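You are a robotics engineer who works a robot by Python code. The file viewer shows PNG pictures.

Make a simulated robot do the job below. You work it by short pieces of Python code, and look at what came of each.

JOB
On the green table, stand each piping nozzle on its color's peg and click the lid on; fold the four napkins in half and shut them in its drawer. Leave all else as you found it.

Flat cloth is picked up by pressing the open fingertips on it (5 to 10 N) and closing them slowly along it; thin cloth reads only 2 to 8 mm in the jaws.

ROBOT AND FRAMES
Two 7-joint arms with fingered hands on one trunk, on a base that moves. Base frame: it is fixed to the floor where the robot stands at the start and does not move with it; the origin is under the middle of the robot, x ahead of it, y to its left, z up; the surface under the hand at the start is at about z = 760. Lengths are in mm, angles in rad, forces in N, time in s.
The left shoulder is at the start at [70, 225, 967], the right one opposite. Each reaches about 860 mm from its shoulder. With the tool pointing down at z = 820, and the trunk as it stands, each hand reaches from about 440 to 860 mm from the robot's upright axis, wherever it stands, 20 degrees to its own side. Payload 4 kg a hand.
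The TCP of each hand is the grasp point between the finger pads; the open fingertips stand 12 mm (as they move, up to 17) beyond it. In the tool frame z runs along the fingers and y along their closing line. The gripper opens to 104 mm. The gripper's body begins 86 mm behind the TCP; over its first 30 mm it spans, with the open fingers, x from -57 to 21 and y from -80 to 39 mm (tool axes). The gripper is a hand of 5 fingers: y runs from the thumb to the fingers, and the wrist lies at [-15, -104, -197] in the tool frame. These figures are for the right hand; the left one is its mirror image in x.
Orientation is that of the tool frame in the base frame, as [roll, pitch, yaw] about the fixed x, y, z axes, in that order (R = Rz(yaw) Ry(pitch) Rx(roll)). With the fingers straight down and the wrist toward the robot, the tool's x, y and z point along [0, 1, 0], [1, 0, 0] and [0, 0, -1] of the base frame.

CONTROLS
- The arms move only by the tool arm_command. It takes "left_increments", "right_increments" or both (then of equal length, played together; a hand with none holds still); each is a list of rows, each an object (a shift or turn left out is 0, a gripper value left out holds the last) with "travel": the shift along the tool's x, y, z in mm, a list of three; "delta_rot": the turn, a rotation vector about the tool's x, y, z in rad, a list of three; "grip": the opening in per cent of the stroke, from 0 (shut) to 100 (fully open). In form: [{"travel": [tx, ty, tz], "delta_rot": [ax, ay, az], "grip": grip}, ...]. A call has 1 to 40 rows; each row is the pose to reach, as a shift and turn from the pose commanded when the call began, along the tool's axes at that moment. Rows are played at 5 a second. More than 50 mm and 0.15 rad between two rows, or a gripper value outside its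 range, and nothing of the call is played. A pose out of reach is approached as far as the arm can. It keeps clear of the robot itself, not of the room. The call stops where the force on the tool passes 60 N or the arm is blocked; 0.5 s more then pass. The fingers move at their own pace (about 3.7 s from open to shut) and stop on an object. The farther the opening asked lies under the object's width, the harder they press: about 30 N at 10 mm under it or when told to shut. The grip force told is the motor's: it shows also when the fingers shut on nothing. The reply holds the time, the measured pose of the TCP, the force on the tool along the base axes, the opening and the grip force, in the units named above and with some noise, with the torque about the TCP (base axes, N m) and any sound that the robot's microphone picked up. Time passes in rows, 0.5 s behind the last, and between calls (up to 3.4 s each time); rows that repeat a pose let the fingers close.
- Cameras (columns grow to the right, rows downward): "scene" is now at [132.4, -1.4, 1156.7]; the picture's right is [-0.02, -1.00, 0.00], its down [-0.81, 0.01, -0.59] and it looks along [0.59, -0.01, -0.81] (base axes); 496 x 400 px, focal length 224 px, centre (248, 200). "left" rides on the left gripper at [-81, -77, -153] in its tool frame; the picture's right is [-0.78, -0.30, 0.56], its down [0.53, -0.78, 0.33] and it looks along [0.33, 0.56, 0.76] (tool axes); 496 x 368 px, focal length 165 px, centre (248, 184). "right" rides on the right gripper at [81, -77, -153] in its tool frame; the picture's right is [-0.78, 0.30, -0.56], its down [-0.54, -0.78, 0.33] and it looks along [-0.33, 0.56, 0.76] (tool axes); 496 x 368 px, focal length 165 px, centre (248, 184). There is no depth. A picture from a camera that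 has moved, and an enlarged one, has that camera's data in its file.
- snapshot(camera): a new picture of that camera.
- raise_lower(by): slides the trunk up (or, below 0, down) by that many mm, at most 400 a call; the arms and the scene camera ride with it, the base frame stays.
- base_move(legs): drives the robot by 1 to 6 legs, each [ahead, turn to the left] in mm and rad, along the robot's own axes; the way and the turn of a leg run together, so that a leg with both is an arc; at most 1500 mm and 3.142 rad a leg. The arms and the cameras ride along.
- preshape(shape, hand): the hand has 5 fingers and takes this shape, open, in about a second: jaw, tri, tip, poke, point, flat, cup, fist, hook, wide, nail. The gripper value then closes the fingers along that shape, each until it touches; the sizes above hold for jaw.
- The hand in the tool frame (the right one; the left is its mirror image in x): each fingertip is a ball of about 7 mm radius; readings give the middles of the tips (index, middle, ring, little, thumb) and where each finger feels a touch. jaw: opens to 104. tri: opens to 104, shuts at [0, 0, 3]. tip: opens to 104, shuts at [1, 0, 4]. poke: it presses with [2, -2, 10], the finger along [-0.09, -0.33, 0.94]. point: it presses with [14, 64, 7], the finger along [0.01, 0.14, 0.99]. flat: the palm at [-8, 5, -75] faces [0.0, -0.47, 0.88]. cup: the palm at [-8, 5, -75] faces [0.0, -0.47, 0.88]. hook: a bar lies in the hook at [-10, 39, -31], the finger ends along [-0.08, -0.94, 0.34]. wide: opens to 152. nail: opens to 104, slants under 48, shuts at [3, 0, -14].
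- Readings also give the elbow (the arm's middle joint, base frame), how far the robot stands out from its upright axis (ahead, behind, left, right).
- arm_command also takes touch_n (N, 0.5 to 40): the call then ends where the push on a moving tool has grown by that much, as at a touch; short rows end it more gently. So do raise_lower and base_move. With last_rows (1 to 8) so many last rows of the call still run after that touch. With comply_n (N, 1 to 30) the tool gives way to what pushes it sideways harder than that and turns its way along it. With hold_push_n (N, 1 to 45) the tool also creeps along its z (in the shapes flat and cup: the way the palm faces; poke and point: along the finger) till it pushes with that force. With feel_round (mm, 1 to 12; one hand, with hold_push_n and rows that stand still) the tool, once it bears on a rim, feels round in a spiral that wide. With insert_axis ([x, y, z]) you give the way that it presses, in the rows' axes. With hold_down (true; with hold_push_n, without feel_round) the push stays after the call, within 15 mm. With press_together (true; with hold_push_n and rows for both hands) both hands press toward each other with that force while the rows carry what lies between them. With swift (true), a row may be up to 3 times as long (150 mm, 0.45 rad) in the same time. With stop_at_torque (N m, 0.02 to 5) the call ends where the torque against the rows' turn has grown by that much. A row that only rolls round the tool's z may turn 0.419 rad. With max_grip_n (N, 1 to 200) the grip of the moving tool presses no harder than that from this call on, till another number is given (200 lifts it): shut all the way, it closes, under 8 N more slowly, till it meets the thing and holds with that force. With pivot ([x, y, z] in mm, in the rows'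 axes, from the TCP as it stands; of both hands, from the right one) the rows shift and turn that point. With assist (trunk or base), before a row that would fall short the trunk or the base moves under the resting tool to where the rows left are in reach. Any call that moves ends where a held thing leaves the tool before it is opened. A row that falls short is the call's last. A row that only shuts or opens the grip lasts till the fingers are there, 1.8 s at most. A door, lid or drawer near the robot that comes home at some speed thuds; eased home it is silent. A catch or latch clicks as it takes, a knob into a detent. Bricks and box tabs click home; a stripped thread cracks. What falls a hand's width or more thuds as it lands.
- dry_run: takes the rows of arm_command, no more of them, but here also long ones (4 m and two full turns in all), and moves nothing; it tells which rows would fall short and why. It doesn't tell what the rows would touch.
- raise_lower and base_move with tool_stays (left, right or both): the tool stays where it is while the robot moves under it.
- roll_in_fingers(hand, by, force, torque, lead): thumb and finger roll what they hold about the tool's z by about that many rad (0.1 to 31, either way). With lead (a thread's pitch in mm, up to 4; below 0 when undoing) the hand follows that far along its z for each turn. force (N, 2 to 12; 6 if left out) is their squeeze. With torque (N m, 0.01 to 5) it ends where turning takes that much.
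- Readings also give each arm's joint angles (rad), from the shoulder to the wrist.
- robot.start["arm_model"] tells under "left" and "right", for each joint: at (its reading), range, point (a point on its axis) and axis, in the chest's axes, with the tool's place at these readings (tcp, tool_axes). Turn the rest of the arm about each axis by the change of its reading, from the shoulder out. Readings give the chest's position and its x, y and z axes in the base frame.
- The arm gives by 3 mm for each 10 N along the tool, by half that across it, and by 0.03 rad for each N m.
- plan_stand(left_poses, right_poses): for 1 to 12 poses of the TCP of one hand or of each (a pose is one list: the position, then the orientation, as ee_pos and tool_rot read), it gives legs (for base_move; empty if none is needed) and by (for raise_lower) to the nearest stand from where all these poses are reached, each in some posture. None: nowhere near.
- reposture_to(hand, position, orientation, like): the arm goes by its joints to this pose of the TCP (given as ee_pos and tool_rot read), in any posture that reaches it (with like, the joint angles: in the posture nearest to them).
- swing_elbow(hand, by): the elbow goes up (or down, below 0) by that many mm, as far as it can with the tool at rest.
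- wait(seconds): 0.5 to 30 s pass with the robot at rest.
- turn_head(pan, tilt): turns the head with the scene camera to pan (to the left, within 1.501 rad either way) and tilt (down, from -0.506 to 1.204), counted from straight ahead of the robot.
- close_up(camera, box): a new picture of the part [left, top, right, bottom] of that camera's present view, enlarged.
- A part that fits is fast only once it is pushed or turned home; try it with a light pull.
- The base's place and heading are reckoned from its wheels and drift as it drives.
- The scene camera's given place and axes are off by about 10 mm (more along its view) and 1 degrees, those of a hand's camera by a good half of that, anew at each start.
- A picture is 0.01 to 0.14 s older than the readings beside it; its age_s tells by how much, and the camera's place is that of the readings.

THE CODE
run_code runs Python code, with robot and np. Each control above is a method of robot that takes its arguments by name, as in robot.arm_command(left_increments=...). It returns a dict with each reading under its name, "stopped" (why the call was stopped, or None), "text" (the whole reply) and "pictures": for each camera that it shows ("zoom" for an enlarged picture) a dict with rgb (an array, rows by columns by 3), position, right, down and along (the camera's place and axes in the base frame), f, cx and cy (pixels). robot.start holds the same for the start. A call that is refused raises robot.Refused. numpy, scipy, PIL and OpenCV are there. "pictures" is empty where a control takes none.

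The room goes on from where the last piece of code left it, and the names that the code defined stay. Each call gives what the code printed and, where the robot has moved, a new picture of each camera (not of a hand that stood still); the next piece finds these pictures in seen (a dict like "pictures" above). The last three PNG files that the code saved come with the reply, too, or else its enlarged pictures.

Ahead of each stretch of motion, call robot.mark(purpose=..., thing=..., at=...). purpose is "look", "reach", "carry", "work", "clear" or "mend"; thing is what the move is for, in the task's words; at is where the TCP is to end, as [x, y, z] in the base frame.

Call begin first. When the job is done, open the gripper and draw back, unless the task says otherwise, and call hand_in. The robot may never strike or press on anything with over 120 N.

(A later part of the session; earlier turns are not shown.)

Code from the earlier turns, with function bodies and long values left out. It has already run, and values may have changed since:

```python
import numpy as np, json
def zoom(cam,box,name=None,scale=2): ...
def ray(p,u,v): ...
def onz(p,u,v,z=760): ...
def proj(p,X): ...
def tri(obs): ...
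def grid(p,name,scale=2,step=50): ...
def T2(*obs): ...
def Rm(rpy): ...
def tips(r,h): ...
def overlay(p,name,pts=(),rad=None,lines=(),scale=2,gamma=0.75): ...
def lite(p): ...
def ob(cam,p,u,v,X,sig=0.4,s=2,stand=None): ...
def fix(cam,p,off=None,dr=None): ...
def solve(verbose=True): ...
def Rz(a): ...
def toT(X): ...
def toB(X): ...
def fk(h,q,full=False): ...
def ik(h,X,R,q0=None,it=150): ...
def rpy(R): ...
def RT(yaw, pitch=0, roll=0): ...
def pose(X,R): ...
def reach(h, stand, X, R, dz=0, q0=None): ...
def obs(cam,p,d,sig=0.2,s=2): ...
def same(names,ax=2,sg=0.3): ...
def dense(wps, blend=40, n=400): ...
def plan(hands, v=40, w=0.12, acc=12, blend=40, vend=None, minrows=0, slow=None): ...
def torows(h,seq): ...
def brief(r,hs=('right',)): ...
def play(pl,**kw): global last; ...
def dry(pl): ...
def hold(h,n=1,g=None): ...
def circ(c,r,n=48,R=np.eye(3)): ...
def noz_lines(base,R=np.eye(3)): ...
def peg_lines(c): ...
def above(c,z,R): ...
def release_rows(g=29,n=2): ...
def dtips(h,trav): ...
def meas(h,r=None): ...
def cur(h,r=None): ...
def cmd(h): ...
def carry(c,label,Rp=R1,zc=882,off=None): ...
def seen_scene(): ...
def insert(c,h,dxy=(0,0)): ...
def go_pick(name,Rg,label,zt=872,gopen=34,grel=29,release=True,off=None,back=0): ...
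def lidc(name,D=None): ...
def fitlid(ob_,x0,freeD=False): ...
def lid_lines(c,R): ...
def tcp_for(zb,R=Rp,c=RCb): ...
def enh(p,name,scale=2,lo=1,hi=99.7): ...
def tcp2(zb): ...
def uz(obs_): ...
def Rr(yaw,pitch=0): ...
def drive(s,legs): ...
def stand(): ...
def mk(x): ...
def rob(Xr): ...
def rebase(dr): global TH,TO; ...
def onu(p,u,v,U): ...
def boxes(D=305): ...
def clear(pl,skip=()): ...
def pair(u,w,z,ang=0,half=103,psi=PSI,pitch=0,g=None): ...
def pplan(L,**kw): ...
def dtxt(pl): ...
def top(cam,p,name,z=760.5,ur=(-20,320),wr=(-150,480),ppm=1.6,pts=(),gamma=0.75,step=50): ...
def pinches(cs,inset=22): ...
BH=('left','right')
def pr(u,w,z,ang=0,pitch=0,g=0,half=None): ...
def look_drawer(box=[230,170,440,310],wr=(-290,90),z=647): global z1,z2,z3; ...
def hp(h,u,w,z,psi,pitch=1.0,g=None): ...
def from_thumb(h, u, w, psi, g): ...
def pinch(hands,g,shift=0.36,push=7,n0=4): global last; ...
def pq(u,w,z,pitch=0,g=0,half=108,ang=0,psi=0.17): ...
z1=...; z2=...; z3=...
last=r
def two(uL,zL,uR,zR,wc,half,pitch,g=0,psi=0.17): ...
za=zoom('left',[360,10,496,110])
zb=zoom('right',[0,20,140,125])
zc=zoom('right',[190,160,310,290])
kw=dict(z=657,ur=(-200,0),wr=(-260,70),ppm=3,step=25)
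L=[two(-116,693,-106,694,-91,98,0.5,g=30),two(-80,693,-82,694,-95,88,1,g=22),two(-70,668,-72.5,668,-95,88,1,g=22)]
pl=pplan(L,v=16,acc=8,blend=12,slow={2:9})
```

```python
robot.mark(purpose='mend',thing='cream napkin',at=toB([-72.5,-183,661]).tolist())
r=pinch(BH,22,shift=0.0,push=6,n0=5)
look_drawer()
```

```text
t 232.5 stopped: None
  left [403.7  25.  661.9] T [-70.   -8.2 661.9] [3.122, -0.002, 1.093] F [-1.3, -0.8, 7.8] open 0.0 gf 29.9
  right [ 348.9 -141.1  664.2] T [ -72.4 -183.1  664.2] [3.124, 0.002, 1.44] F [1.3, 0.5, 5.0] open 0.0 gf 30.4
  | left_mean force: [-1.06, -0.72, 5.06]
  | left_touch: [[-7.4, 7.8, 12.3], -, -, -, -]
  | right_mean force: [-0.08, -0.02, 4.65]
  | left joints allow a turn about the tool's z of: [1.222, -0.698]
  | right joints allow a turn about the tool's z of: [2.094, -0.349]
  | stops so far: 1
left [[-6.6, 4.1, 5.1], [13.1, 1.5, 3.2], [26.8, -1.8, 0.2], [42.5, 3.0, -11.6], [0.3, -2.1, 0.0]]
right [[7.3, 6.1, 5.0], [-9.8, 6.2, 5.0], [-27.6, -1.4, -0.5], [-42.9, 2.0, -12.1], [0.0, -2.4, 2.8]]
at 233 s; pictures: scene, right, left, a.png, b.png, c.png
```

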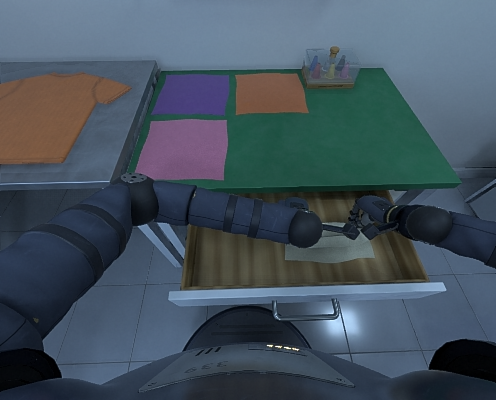

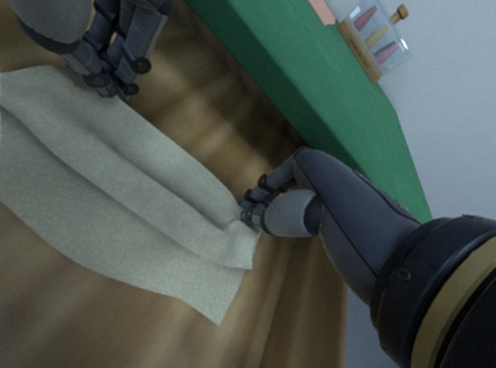

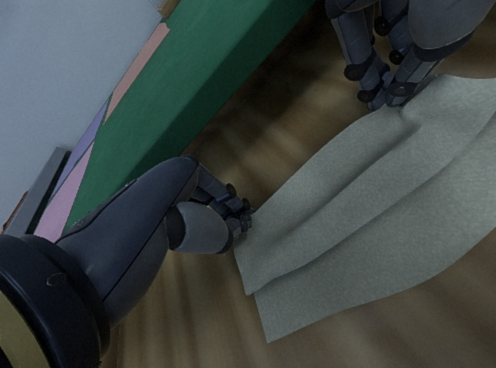

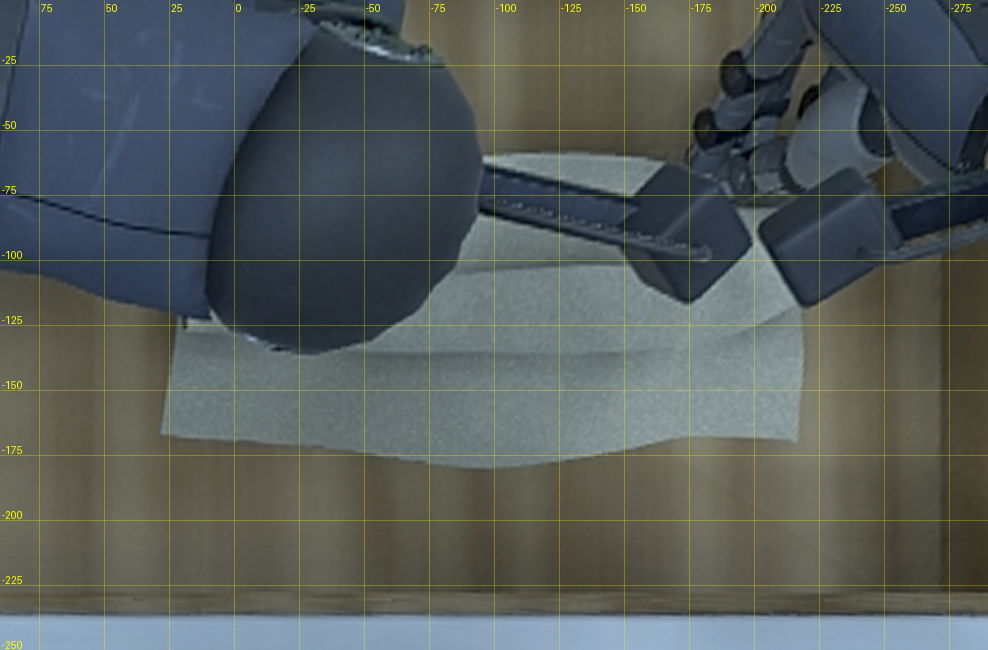

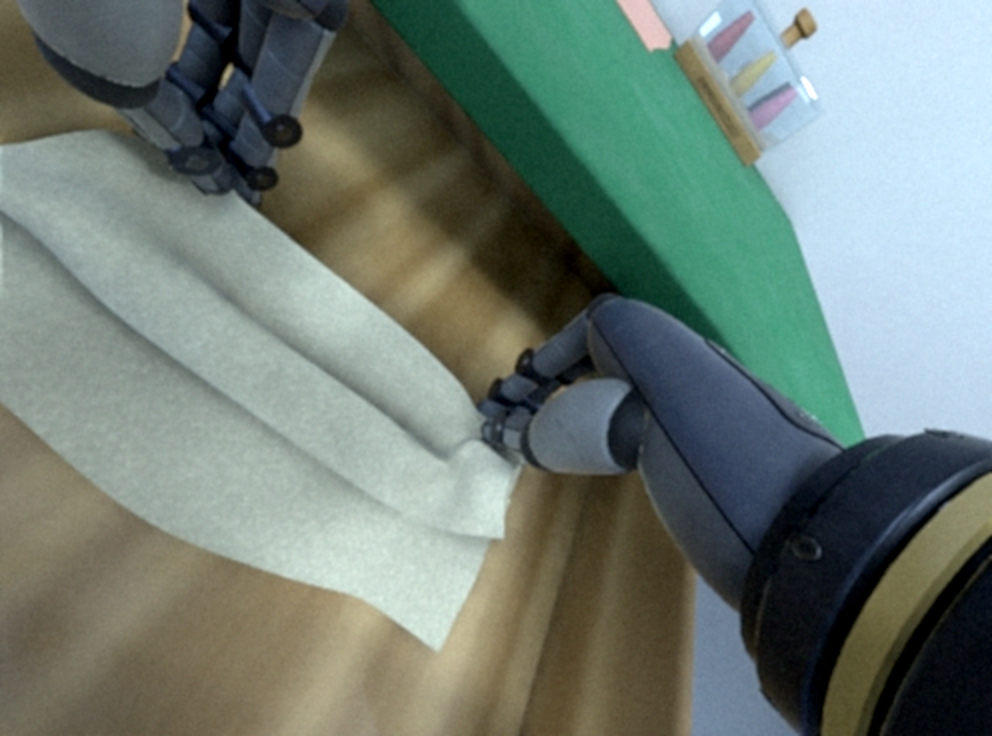

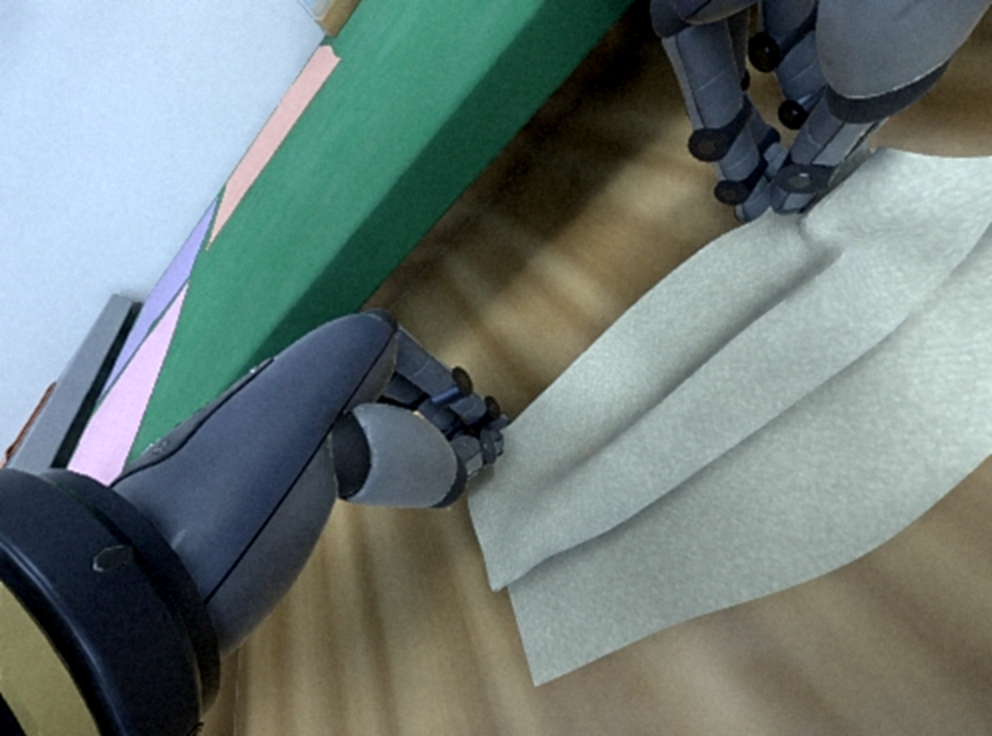

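```python
L=[pq(-84,-95.5,700,1,0,half=88),pq(-105,-103,780,-3,0,half=88),pq(-172,-118,800,-10,0,half=88)]
pl=pplan(L,v=22,acc=8,blend=25,slow={0:12})
print(len(pl['left']));clear(pl);d=dry(pl)['text'][:200]
if 'every row' in d:
    robot.mark(purpose='mend',thing='cream napkin',at=toB([-172,-206,800]).tolist())
    r=play(pl)
    look_drawer()
```

```text
13
left {'table': (21, 0, (20.0, 31.0, -78.0))}
right {'table': (22, 0, (-20.0, 31.0, -78.0)), 'wallR': (41, 0, (-45.0, 35.0, -40.0))}
13 rows; every row is in reach
left fingertips at the last pose, as now bent (base frame): [[300.0, 27.0, 795.0], [306.0, 46.0, 797.0], [311.0, 59.0, 800.0], [323.0, 72.0, 811.0], [298.0, 36.0, 800.0]]
right fingertips at the last pose, as now bent (base frame): [[253.0, -126.0, 795.0], [251.0, -143.0, 794.0], [242.0, -160.0, 800.0], [245.0, -176.0, 811.0], [244.0, -132.0, 798.0]]
t 235.6 stopped: None
  left [300.2  35.3 800. ] T [-171.8  -29.4  800. ] [-2.965, 0.024, 1.1] F [0.2, -2.6, -0.1] open 0.0 gf 29.8
  right [ 247.4 -132.8  800.2] T [-171.7 -205.6  800.2] [-2.97, -0.029, 1.433] F [1.4, 0.5, -1.1] open 0.0 gf 29.7
  | left joints allow a turn about the tool's z of: [3.142, -0.698]
  | right joints allow a turn about the tool's z of: [0.0, -3.84]
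  | stops so far: 1
at 236 s; pictures: scene, right, left, a.png, b.png, c.png
```

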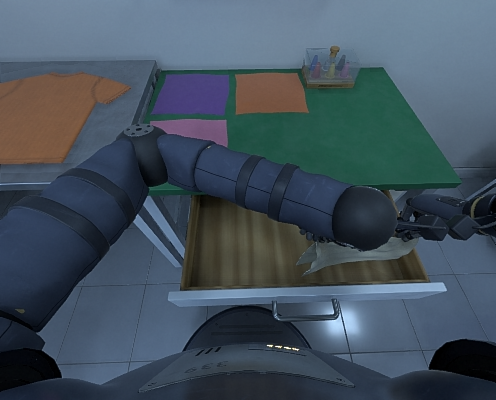

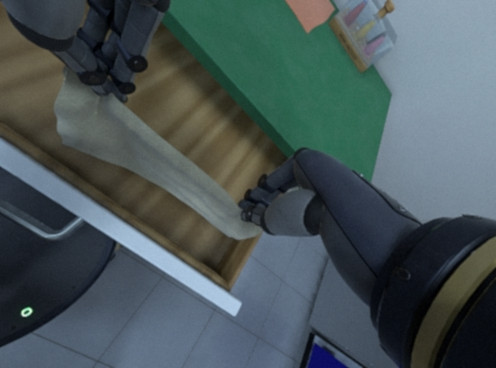

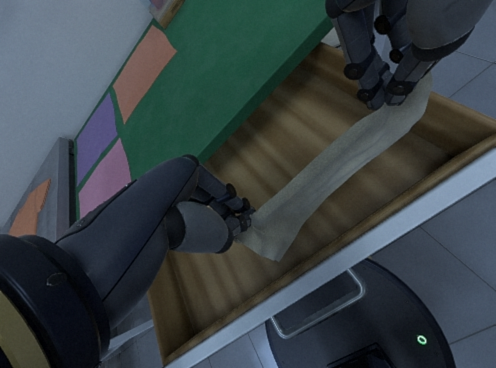

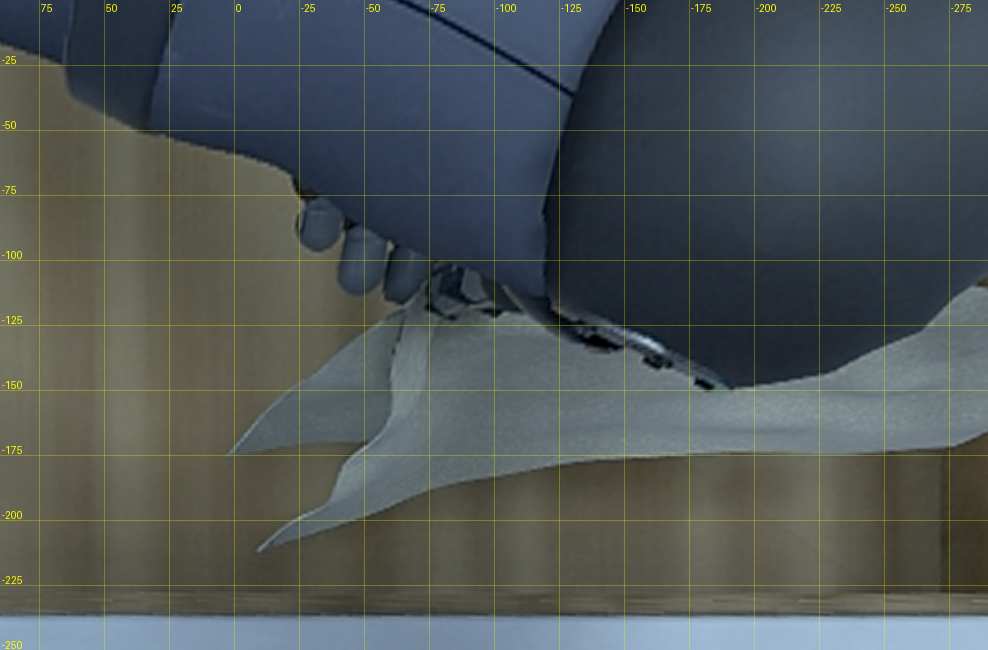

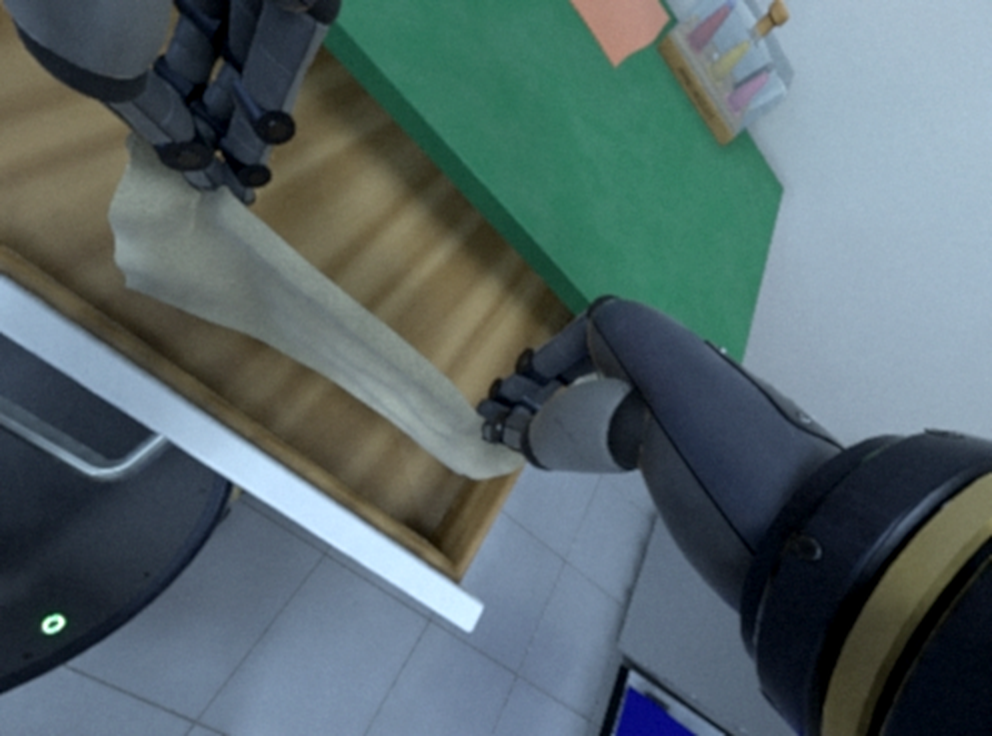

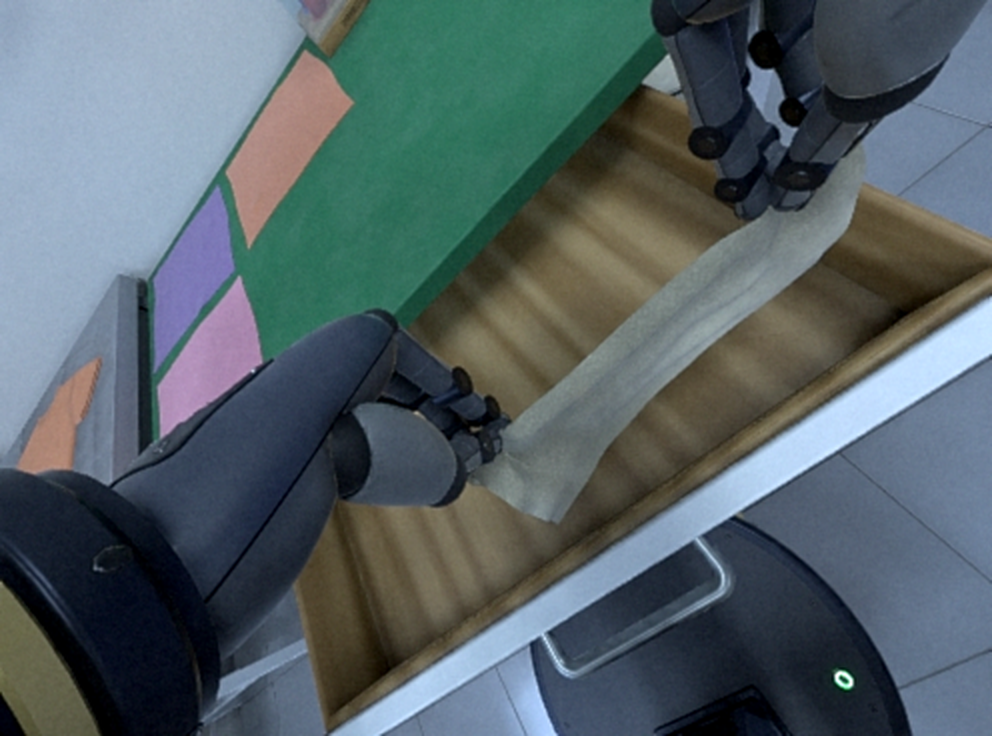

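```python
def S2(u,w,z=647):  # pseudo observation from top view of the scene camera
    q=fix('scene',z1);X=toB([u,w,z])-q['position'];zc=X@q['along']
    return (q,2*(q['cx']+q['f']*(X@q['right'])/zc),2*(q['cy']+q['f']*(X@q['down'])/zc))
R2=fix('right',z2);L2=fix('left',z3)
X,e=T2(S2(-211.5,-9),(R2,127,288),(L2,557,522));print(toT(X),e)
zz=zoom('scene',[285,215,445,295]);enh(zz,'a.png')
```

```text
[-222.2    3.3  696.9] [1.4, 1.0, 2.2]
at 237 s; pictures: a.png
```

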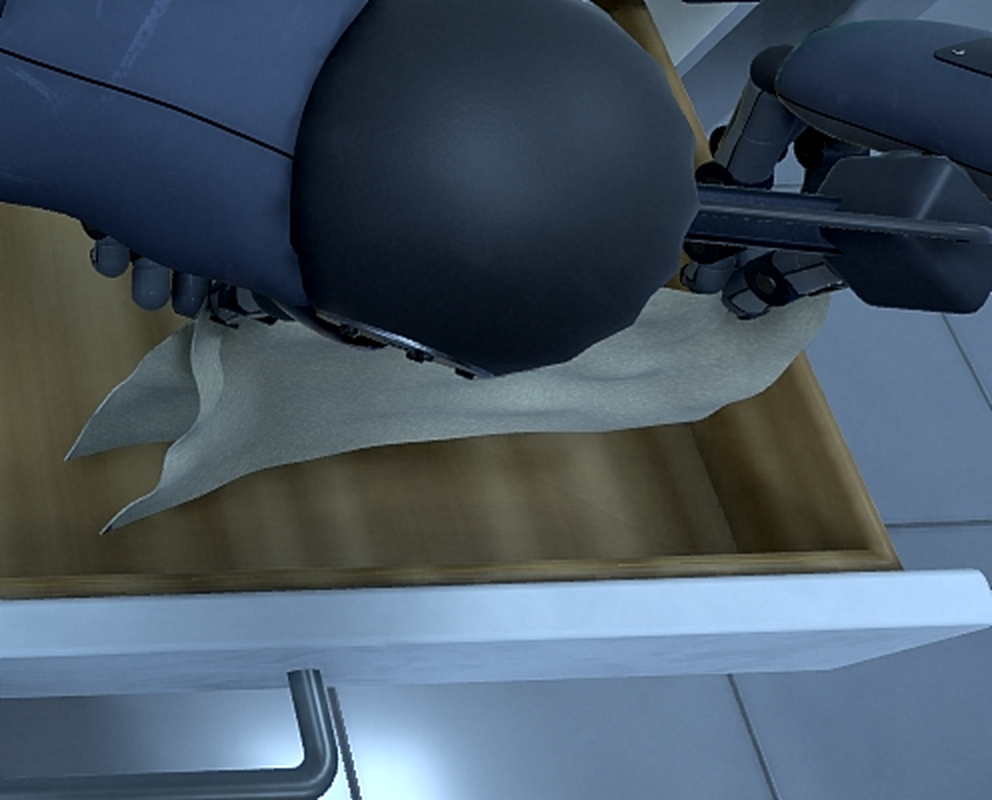

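```python
L=[pq(-168,-119,768,-8,0,half=88),pq(-122,-120,729,-4,0,half=88),pq(-84,-120,690,-2,0,half=88),pq(-70,-120,671,-2,0,half=88)]
pl=pplan(L,v=16,acc=6,blend=20)
print(len(pl['left']));clear(pl);d=dry(pl)['text'][:200]
if 'every row' in d:
    robot.mark(purpose='carry',thing='cream napkin',at=toB([-70,-208,671]).tolist())
    r=play(pl)
    look_drawer()
```

```text
13
left {'table': (14, 12, (20.0, 31.0, -78.0))}
right {'wallR': (17, 12, (-45.0, 35.0, -40.0)), 'table': (14, 12, (-20.0, 31.0, -78.0))}
13 rows; every row is in reach
left fingertips at the last pose, as now bent (base frame): [[398.0, -6.0, 665.0], [403.0, 14.0, 667.0], [408.0, 27.0, 670.0], [419.0, 40.0, 682.0], [396.0, 3.0, 670.0]]
right fingertips at the last pose, as now bent (base frame): [[350.0, -159.0, 666.0], [348.0, -176.0, 666.0], [339.0, -193.0, 671.0], [340.0, -209.0, 683.0], [341.0, -165.0, 668.0]]
t 239.7 stopped: None
  left [397.1   2.5 670.3] T [-69.5 -31.6 670.3] [-3.101, 0.002, 1.093] F [-1.8, -2.1, -0.7] open 0.0 gf 29.7
  right [ 343.7 -165.8  670.8] T [ -69.9 -208.2  670.8] [-3.105, -0.01, 1.436] F [-0.2, 0.8, 2.2] open 0.0 gf 29.3
  | left joints allow a turn about the tool's z of: [2.618, -0.524]
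  | right joints allow a turn about the tool's z of: [2.269, -0.175]
  | stops so far: 1
at 240 s; pictures: scene, right, left, a.png, b.png, c.png
```

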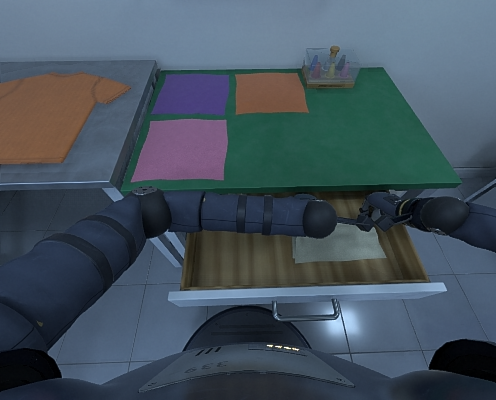

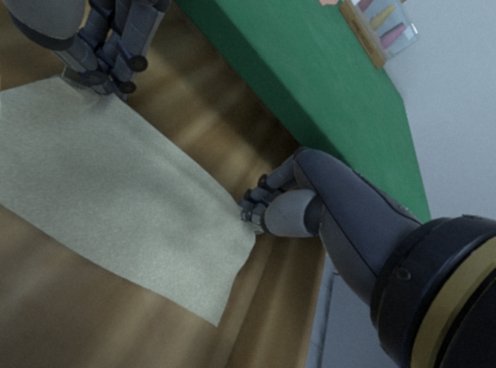

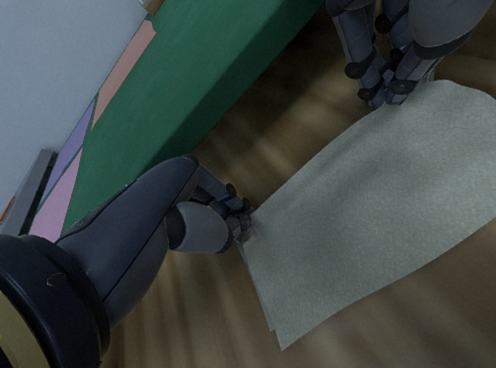

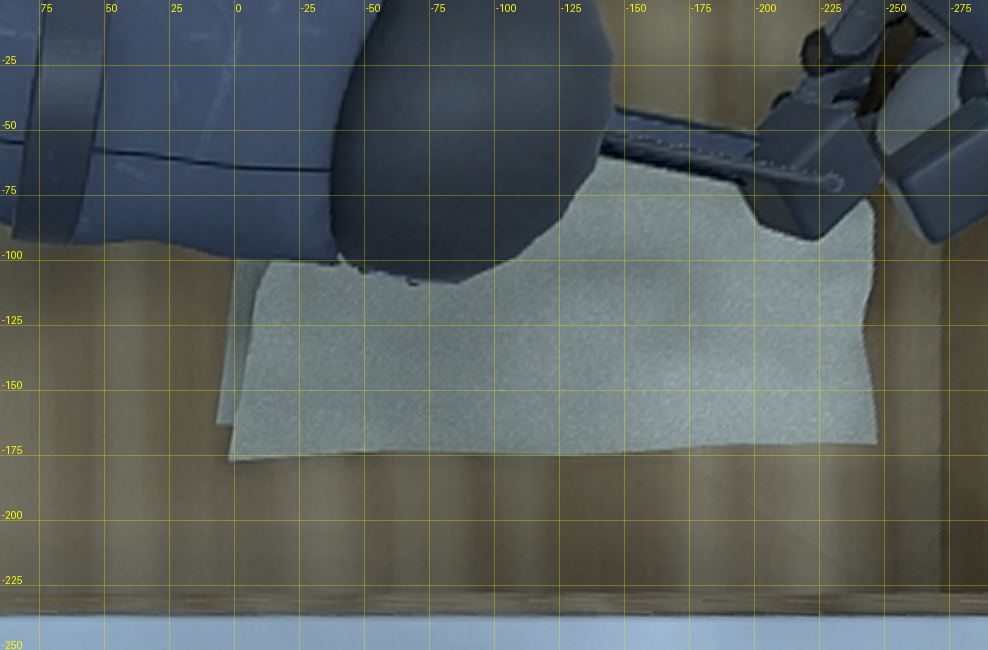

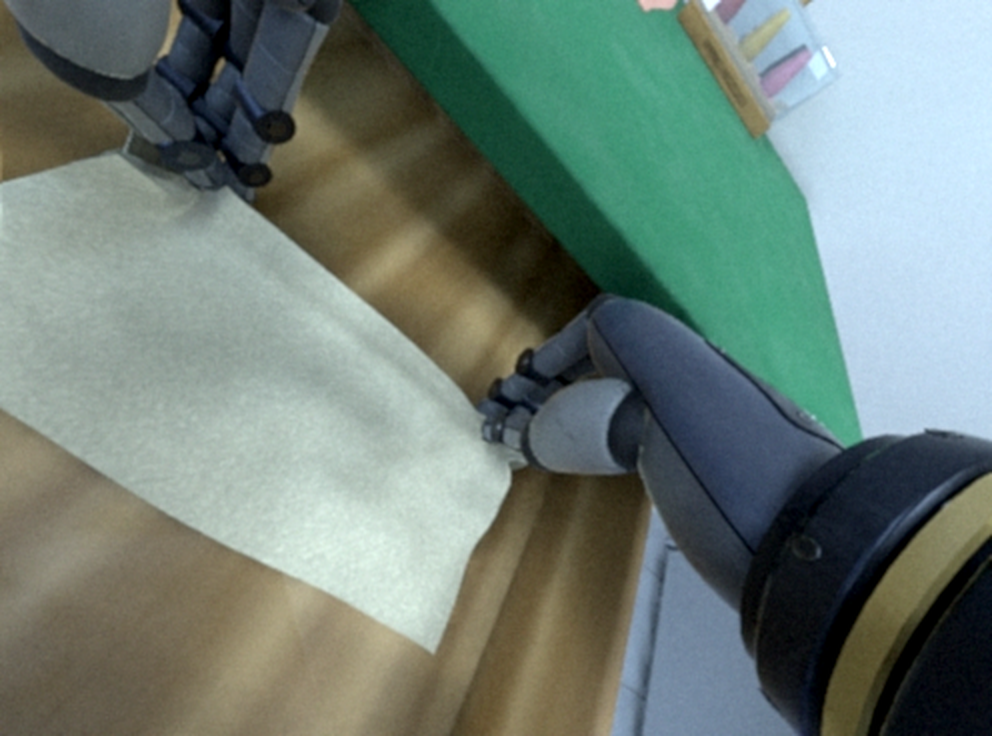

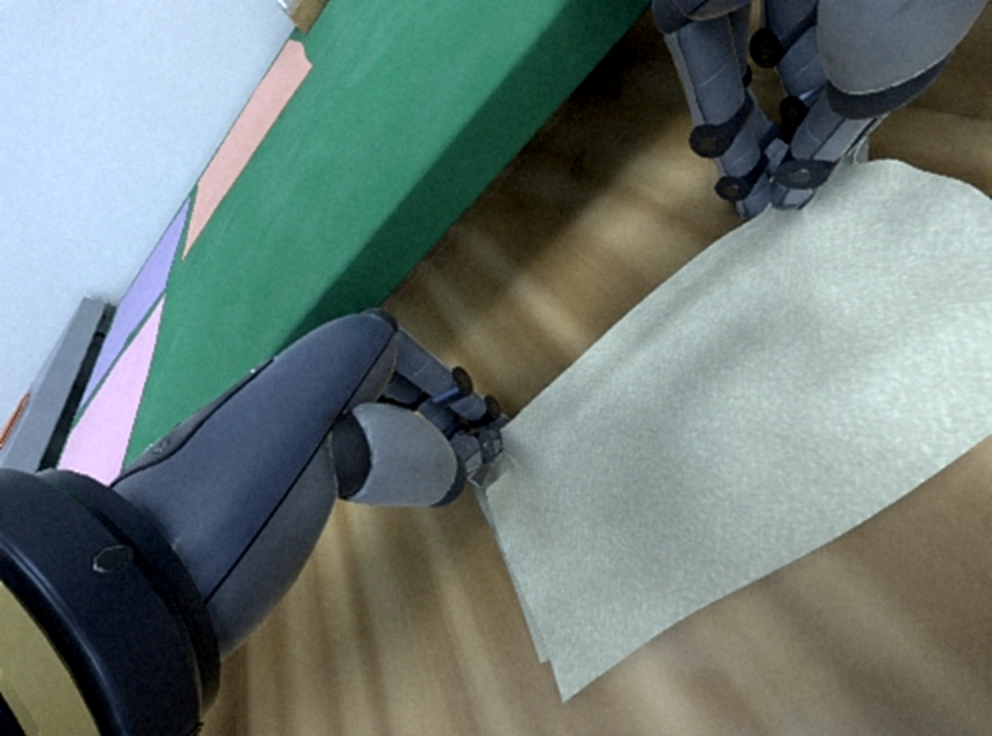

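```python
pl=pplan([pq(-71,-120,673,-1,26,half=88)],v=3,minrows=5)
pl2=None
L=[pq(-71,-120,673,-1,26,half=88),pq(-80,-119,700,0,26,half=89),pq(-92,-110,745,0,40,half=92)]
pl2=pplan(L,v=20,acc=8,blend=15,vend=8)
pl={h:pl[h]+pl2[h][1:] for h in BH}
print(len(pl['left']));clear(pl)
robot.mark(purpose='clear',thing='cream napkin',at=toB([-92,-202,745]).tolist())
r=play(pl)
look_drawer()
```

```text
10
left {'table': (15, 0, (20.0, 31.0, -78.0))}
right {'wallR': (16, 0, (-45.0, 35.0, -40.0)), 'table': (15, 0, (-20.0, 31.0, -78.0))}
t 242.1 stopped: None
  left [380.   22.2 744.7] T [-91.8 -18.  744.7] [-3.14, -0.002, 1.094] F [-0.9, -0.7, -0.2] open 39.9 gf 0.2
  right [ 324.4 -153.5  744.1] T [ -92.  -202.3  744.1] [-3.14, -0.003, 1.436] F [0.8, 0.1, -0.6] open 42.3 gf 0.0
  | left joints allow a turn about the tool's z of: [3.142, -0.873]
  | right joints allow a turn about the tool's z of: [2.094, -0.349]
  | stops so far: 1
at 242 s; pictures: scene, right, left, a.png, b.png, c.png
```

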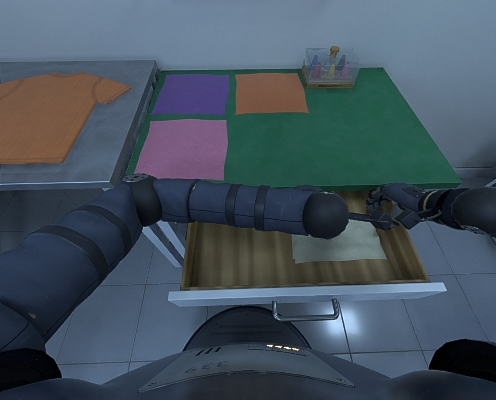

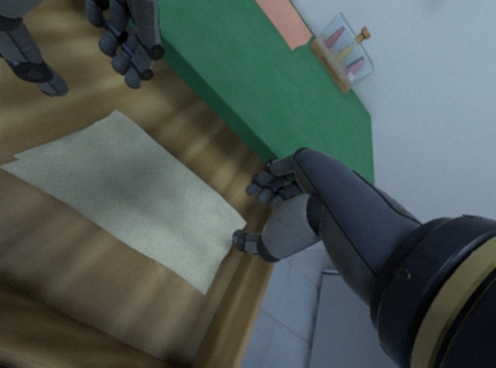

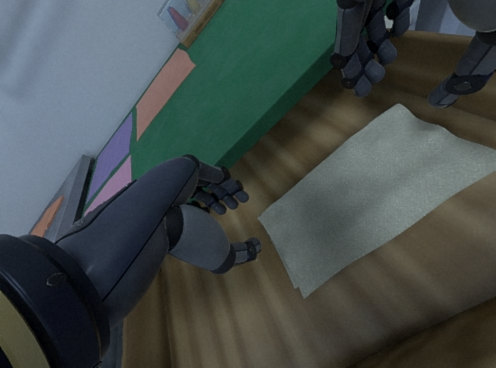

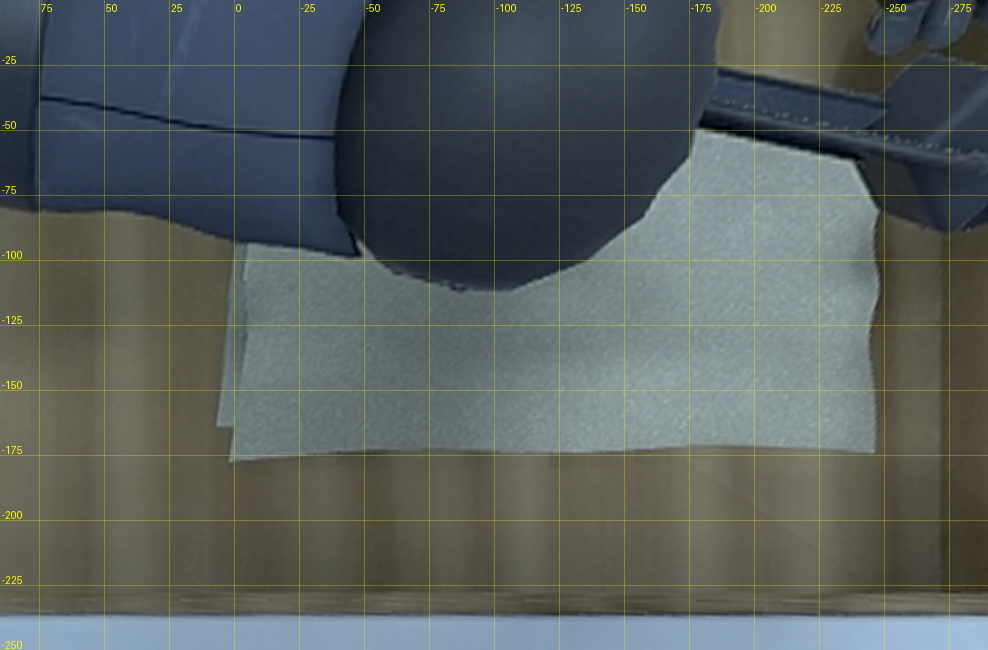

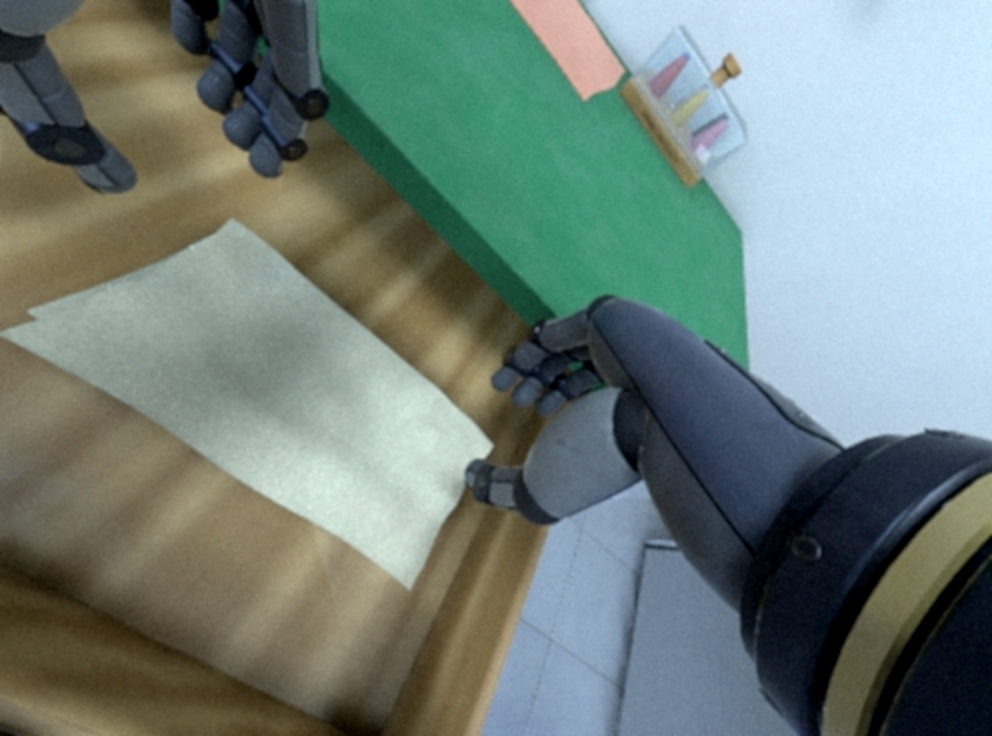

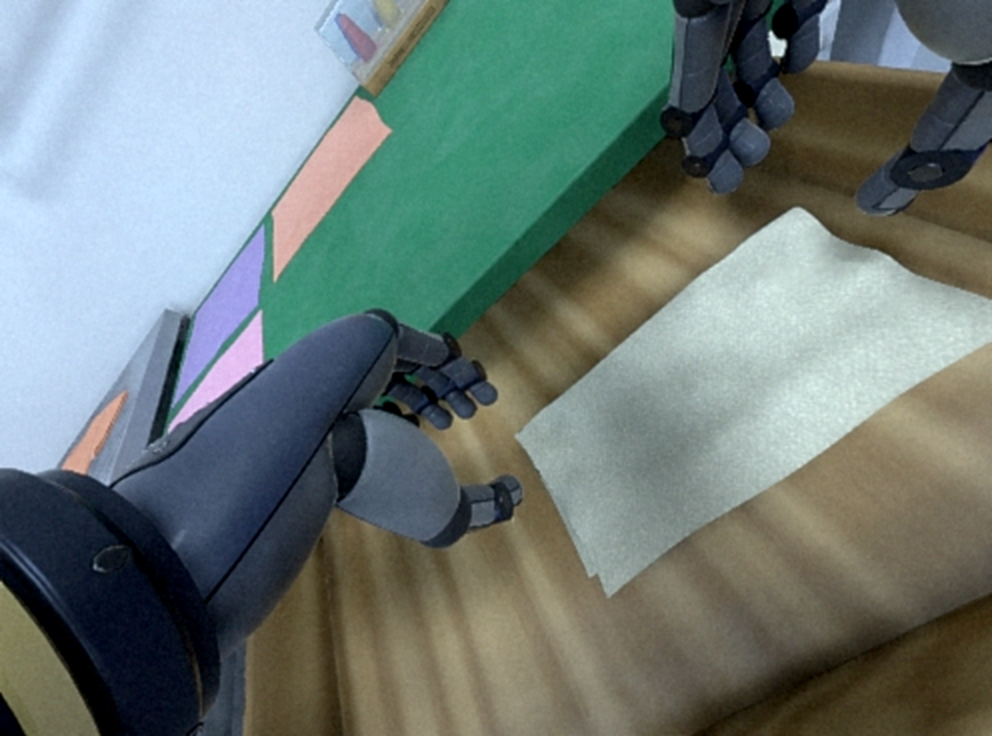

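```python
kw=dict(z=651,ur=(-200,-20),wr=(-280,40),ppm=3,step=25)
_=top('right',z2,'a.png',**kw);_=top('left',z3,'b.png',**kw)
zs=zoom('scene',[100,60,320,200]);_=top('scene',zs,'c.png',z=760.5,ur=(-30,330),wr=(130,540),ppm=2.3,step=25)
```

```text
at 242 s; pictures: a.png, b.png, c.png
```

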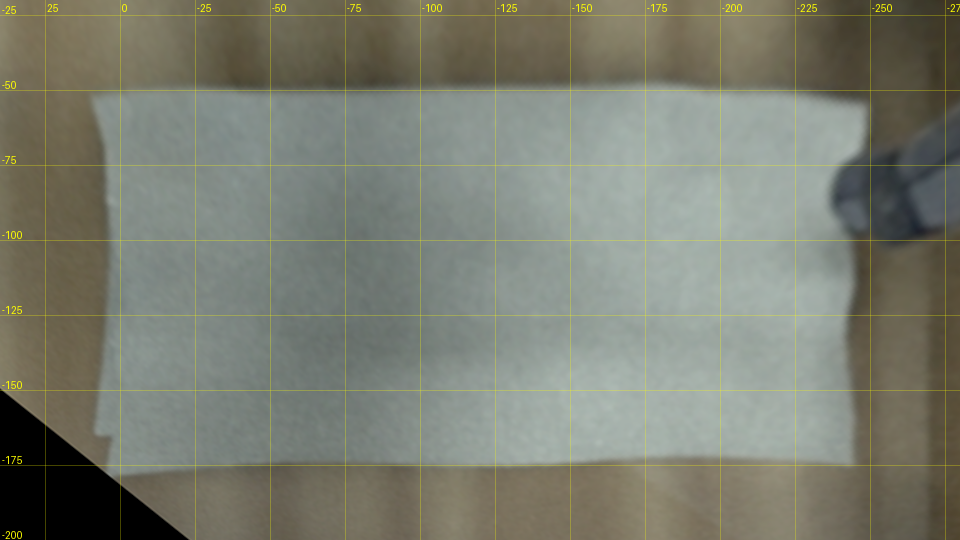

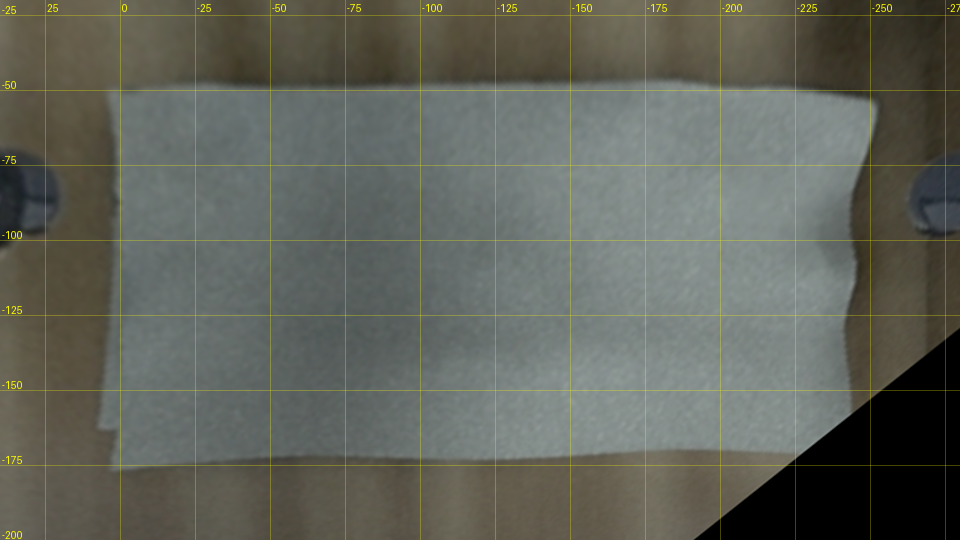

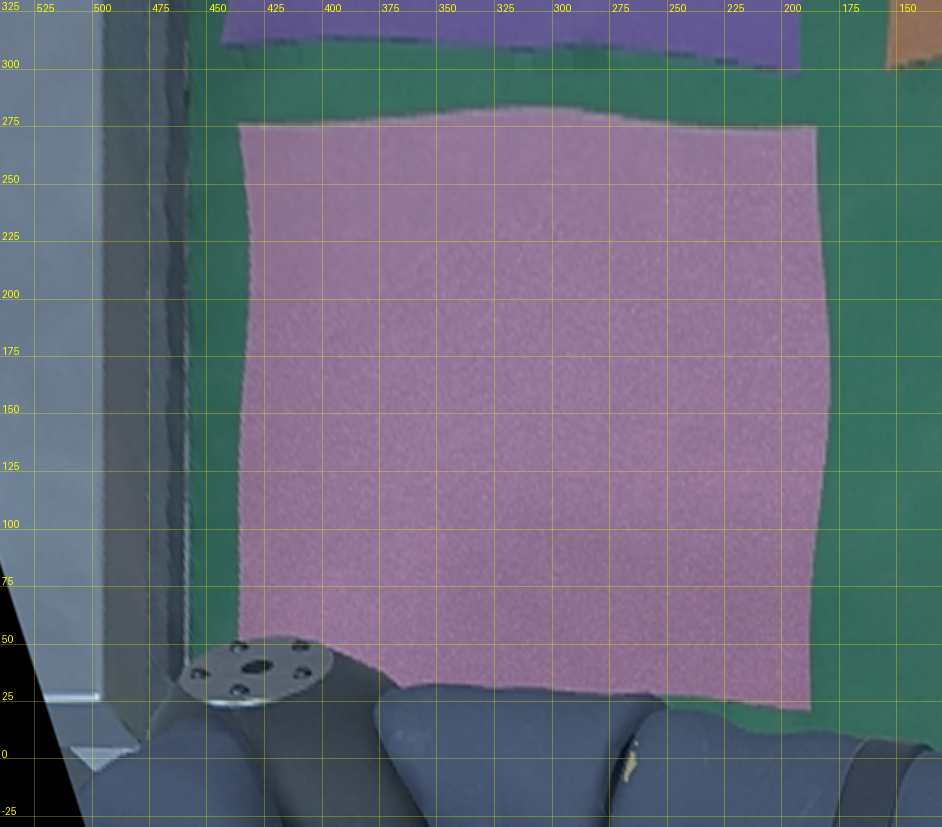

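```python
def boxes(D=305):
    return {'panel':([38-D,-303,625],[65-D,303,725]),'handle':([-6-D,-76,672],[38-D,76,685]),'table':([-6,-460,732],[596,460,759]),'wallL':([65-D,272,640],[0,285,714]),'wallR':([65-D,-285,640],[0,-272,714]),'lid':([445,-288,760],[572,-110,875]),'nb':([-10,465,770],[600,1500,802])}
G=60
L=[pq(-90,-90,805,0,G,half=94),pq(0,130,835,1,G,half=96),pq(72,300,825,1,G,half=96),pq(76,311.5,800,1,G,half=96),pq(76,311.5,777,1,G,half=96)]
pl=pplan(L,v=42,acc=12,blend=45,slow={4:10})
print(len(pl['left']));clear(pl);d=dry(pl)['text'][:200]
if 'every row' in d:
    robot.mark(purpose='reach',thing='pink napkin',at=toB([76,215.5,772]).tolist())
    r=play(pl)
    for h in BH:
        p,R=cur(h);print(h,np.round([toT(p+R@np.array(t)) for t in last[h+'_fingertips']]).tolist(),last[h+'_elbow'])
    z2=zoom('right',[0,0,400,368]);z3=zoom('left',[96,0,496,368]);enh(z2,'b.png');enh(z3,'c.png')
```

```text
18
left {'table': (7, 17, (-0.0, 22.0, 3.0)), 'nb': (11, 17, (43.0, 20.0, -15.0))}
right {'table': (7, 17, (0.0, 22.0, 3.0)), 'wallR': (55, 0, (-43.0, 20.0, -15.0))}
18 rows; every row is in reach
left fingertips at the last pose, as now bent (base frame): [[690.0, 359.0, 773.0], [698.0, 375.0, 773.0], [705.0, 389.0, 776.0], [714.0, 402.0, 790.0], [642.0, 391.0, 773.0]]
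right fingertips at the last pose, as now bent (base frame): [[639.0, 197.0, 773.0], [637.0, 180.0, 773.0], [635.0, 163.0, 777.0], [634.0, 148.0, 790.0], [582.0, 198.0, 773.0]]
t 246.1 stopped: None
  left [668.3 378.  776.5] T [ 76.4 408.  776.5] [3.129, 0.0, 1.096] F [-0.5, -1.3, 0.2] open 62.4 gf 0.1
  right [610.7 195.1 776.8] T [ 76.4 216.2 776.8] [3.124, 0.0, 1.435] F [1.6, -0.7, 1.6] open 60.9 gf 0.0
  | left joints allow a turn about the tool's z of: [3.316, -2.443]
  | right joints allow a turn about the tool's z of: [1.396, -2.269]
  | stops so far: 1
left [[113.0, 395.0, 773.0], [116.0, 412.0, 775.0], [119.0, 428.0, 777.0], [123.0, 443.0, 789.0], [37.0, 414.0, 774.0]] [417.0, 704.0, 989.0]
right [[113.0, 228.0, 774.0], [116.0, 212.0, 773.0], [119.0, 195.0, 777.0], [124.0, 180.0, 790.0], [38.0, 209.0, 773.0]] [321.0, -52.0, 917.0]
at 246 s; pictures: scene, right, left, b.png, c.png
```

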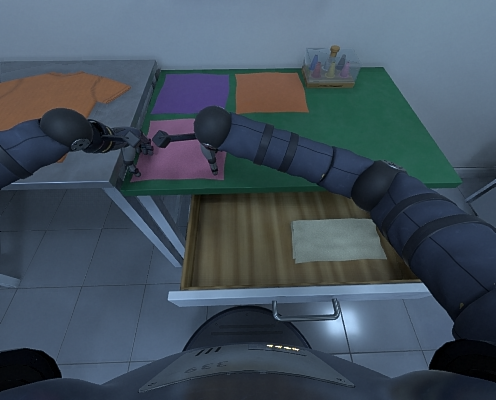

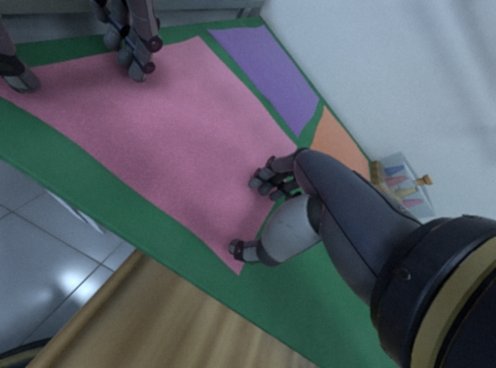

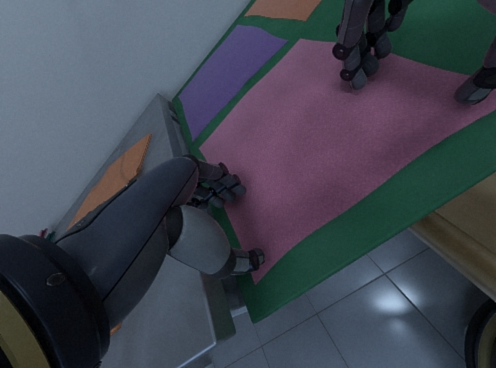

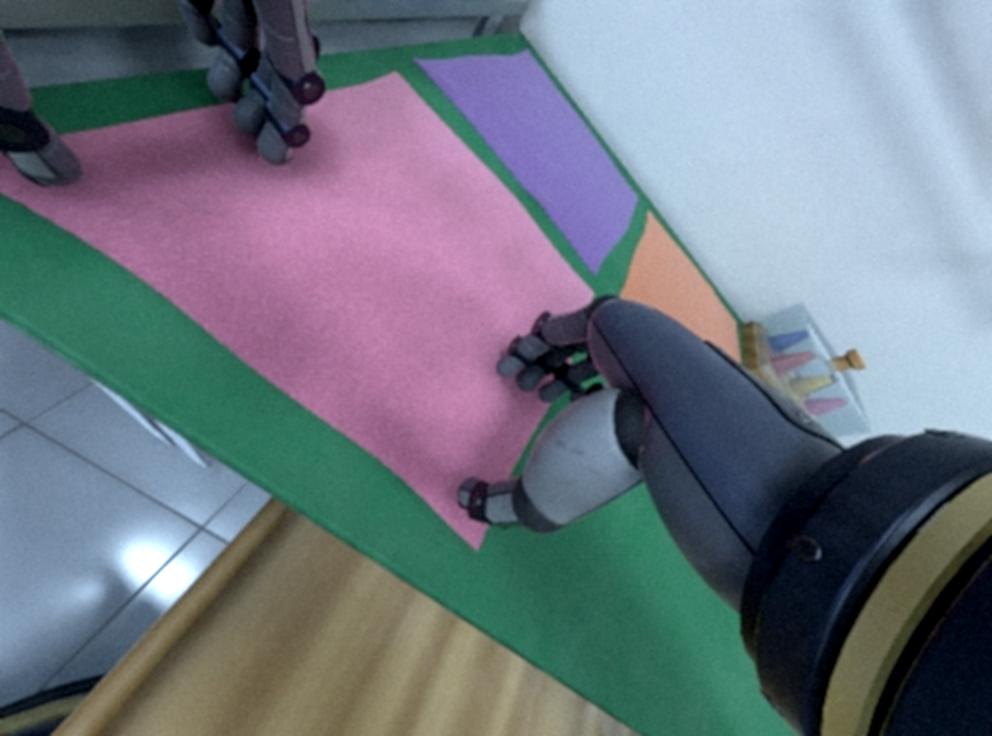

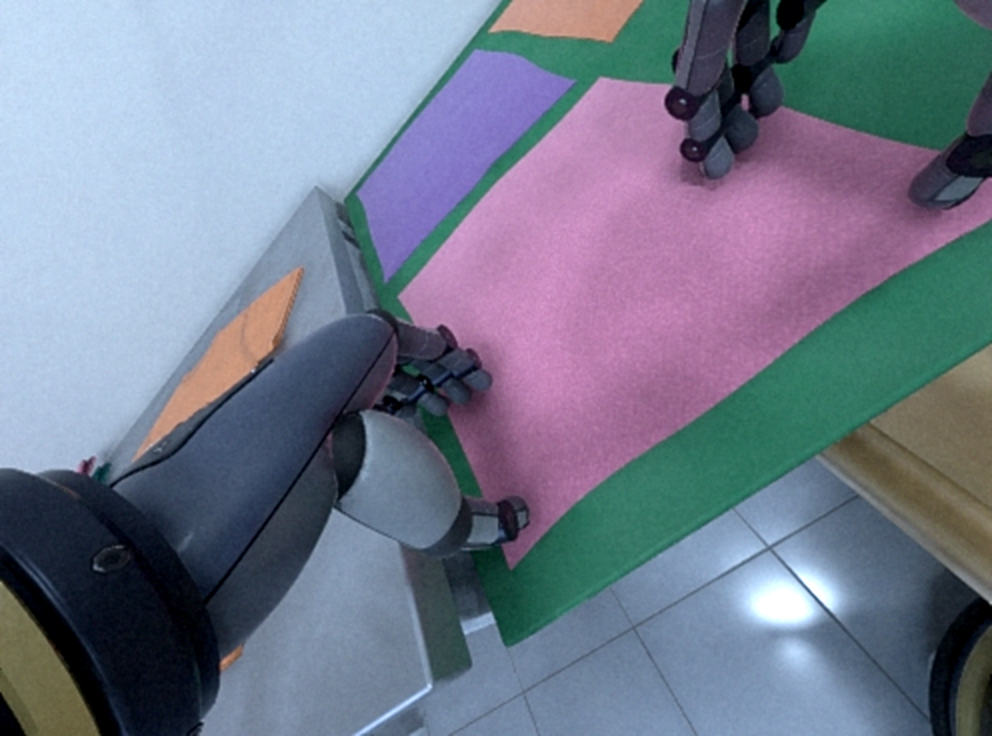

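```python
z1=zs
L2=fix('left',z3)
X,e=T2(S2(26,497,760.5),(L2,431,686));print('nb corner',toT(X),e)
if toT(X)[1]>463:
    robot.mark(purpose='reach',thing='pink napkin',at=toB([54,212,771]).tolist())
    r=pinch(BH,60,n0=4)
    z2=zoom('right',[0,0,400,368]);z3=zoom('left',[96,0,496,368]);enh(z2,'b.png');enh(z3,'c.png')
```

```text
nb corner [ -2.8 469.3 796.4] [0.4, 0.4]
t 250.2 stopped: None
  left [646.1 387.4 773.1] T [ 52.4 410.3 773.1] [3.128, 0.002, 1.094] F [-4.1, 1.8, 10.3] open 15.3 gf 0.0
  right [586.7 197.4 771.6] T [ 52.8 211.2 771.6] [3.121, 0.0, 1.435] F [-0.5, -0.4, 3.4] open 0.0 gf 29.6
  | left_mean force: [-2.43, 0.81, 8.35]
  | left_touch: [-, -, -, -, [-3.1, -15.9, 13.3]]
  | right_mean force: [-0.64, 0.96, 4.49]
  | left joints allow a turn about the tool's z of: [3.491, -2.269]
  | right joints allow a turn about the tool's z of: [1.571, -2.443]
  | stops so far: 1
left [[-6.8, 25.5, 3.8], [10.9, 21.0, 4.5], [27.1, -1.0, 0.6], [43.1, 1.7, -11.6], [1.1, -11.9, 4.5]]
right [[6.5, 0.5, 3.7], [-12.0, -0.3, 2.8], [-28.0, -0.8, 0.3], [-42.5, 1.0, -12.1], [-2.7, -2.9, 0.2]]
at 251 s; pictures: scene, right, left, b.png, c.png
```

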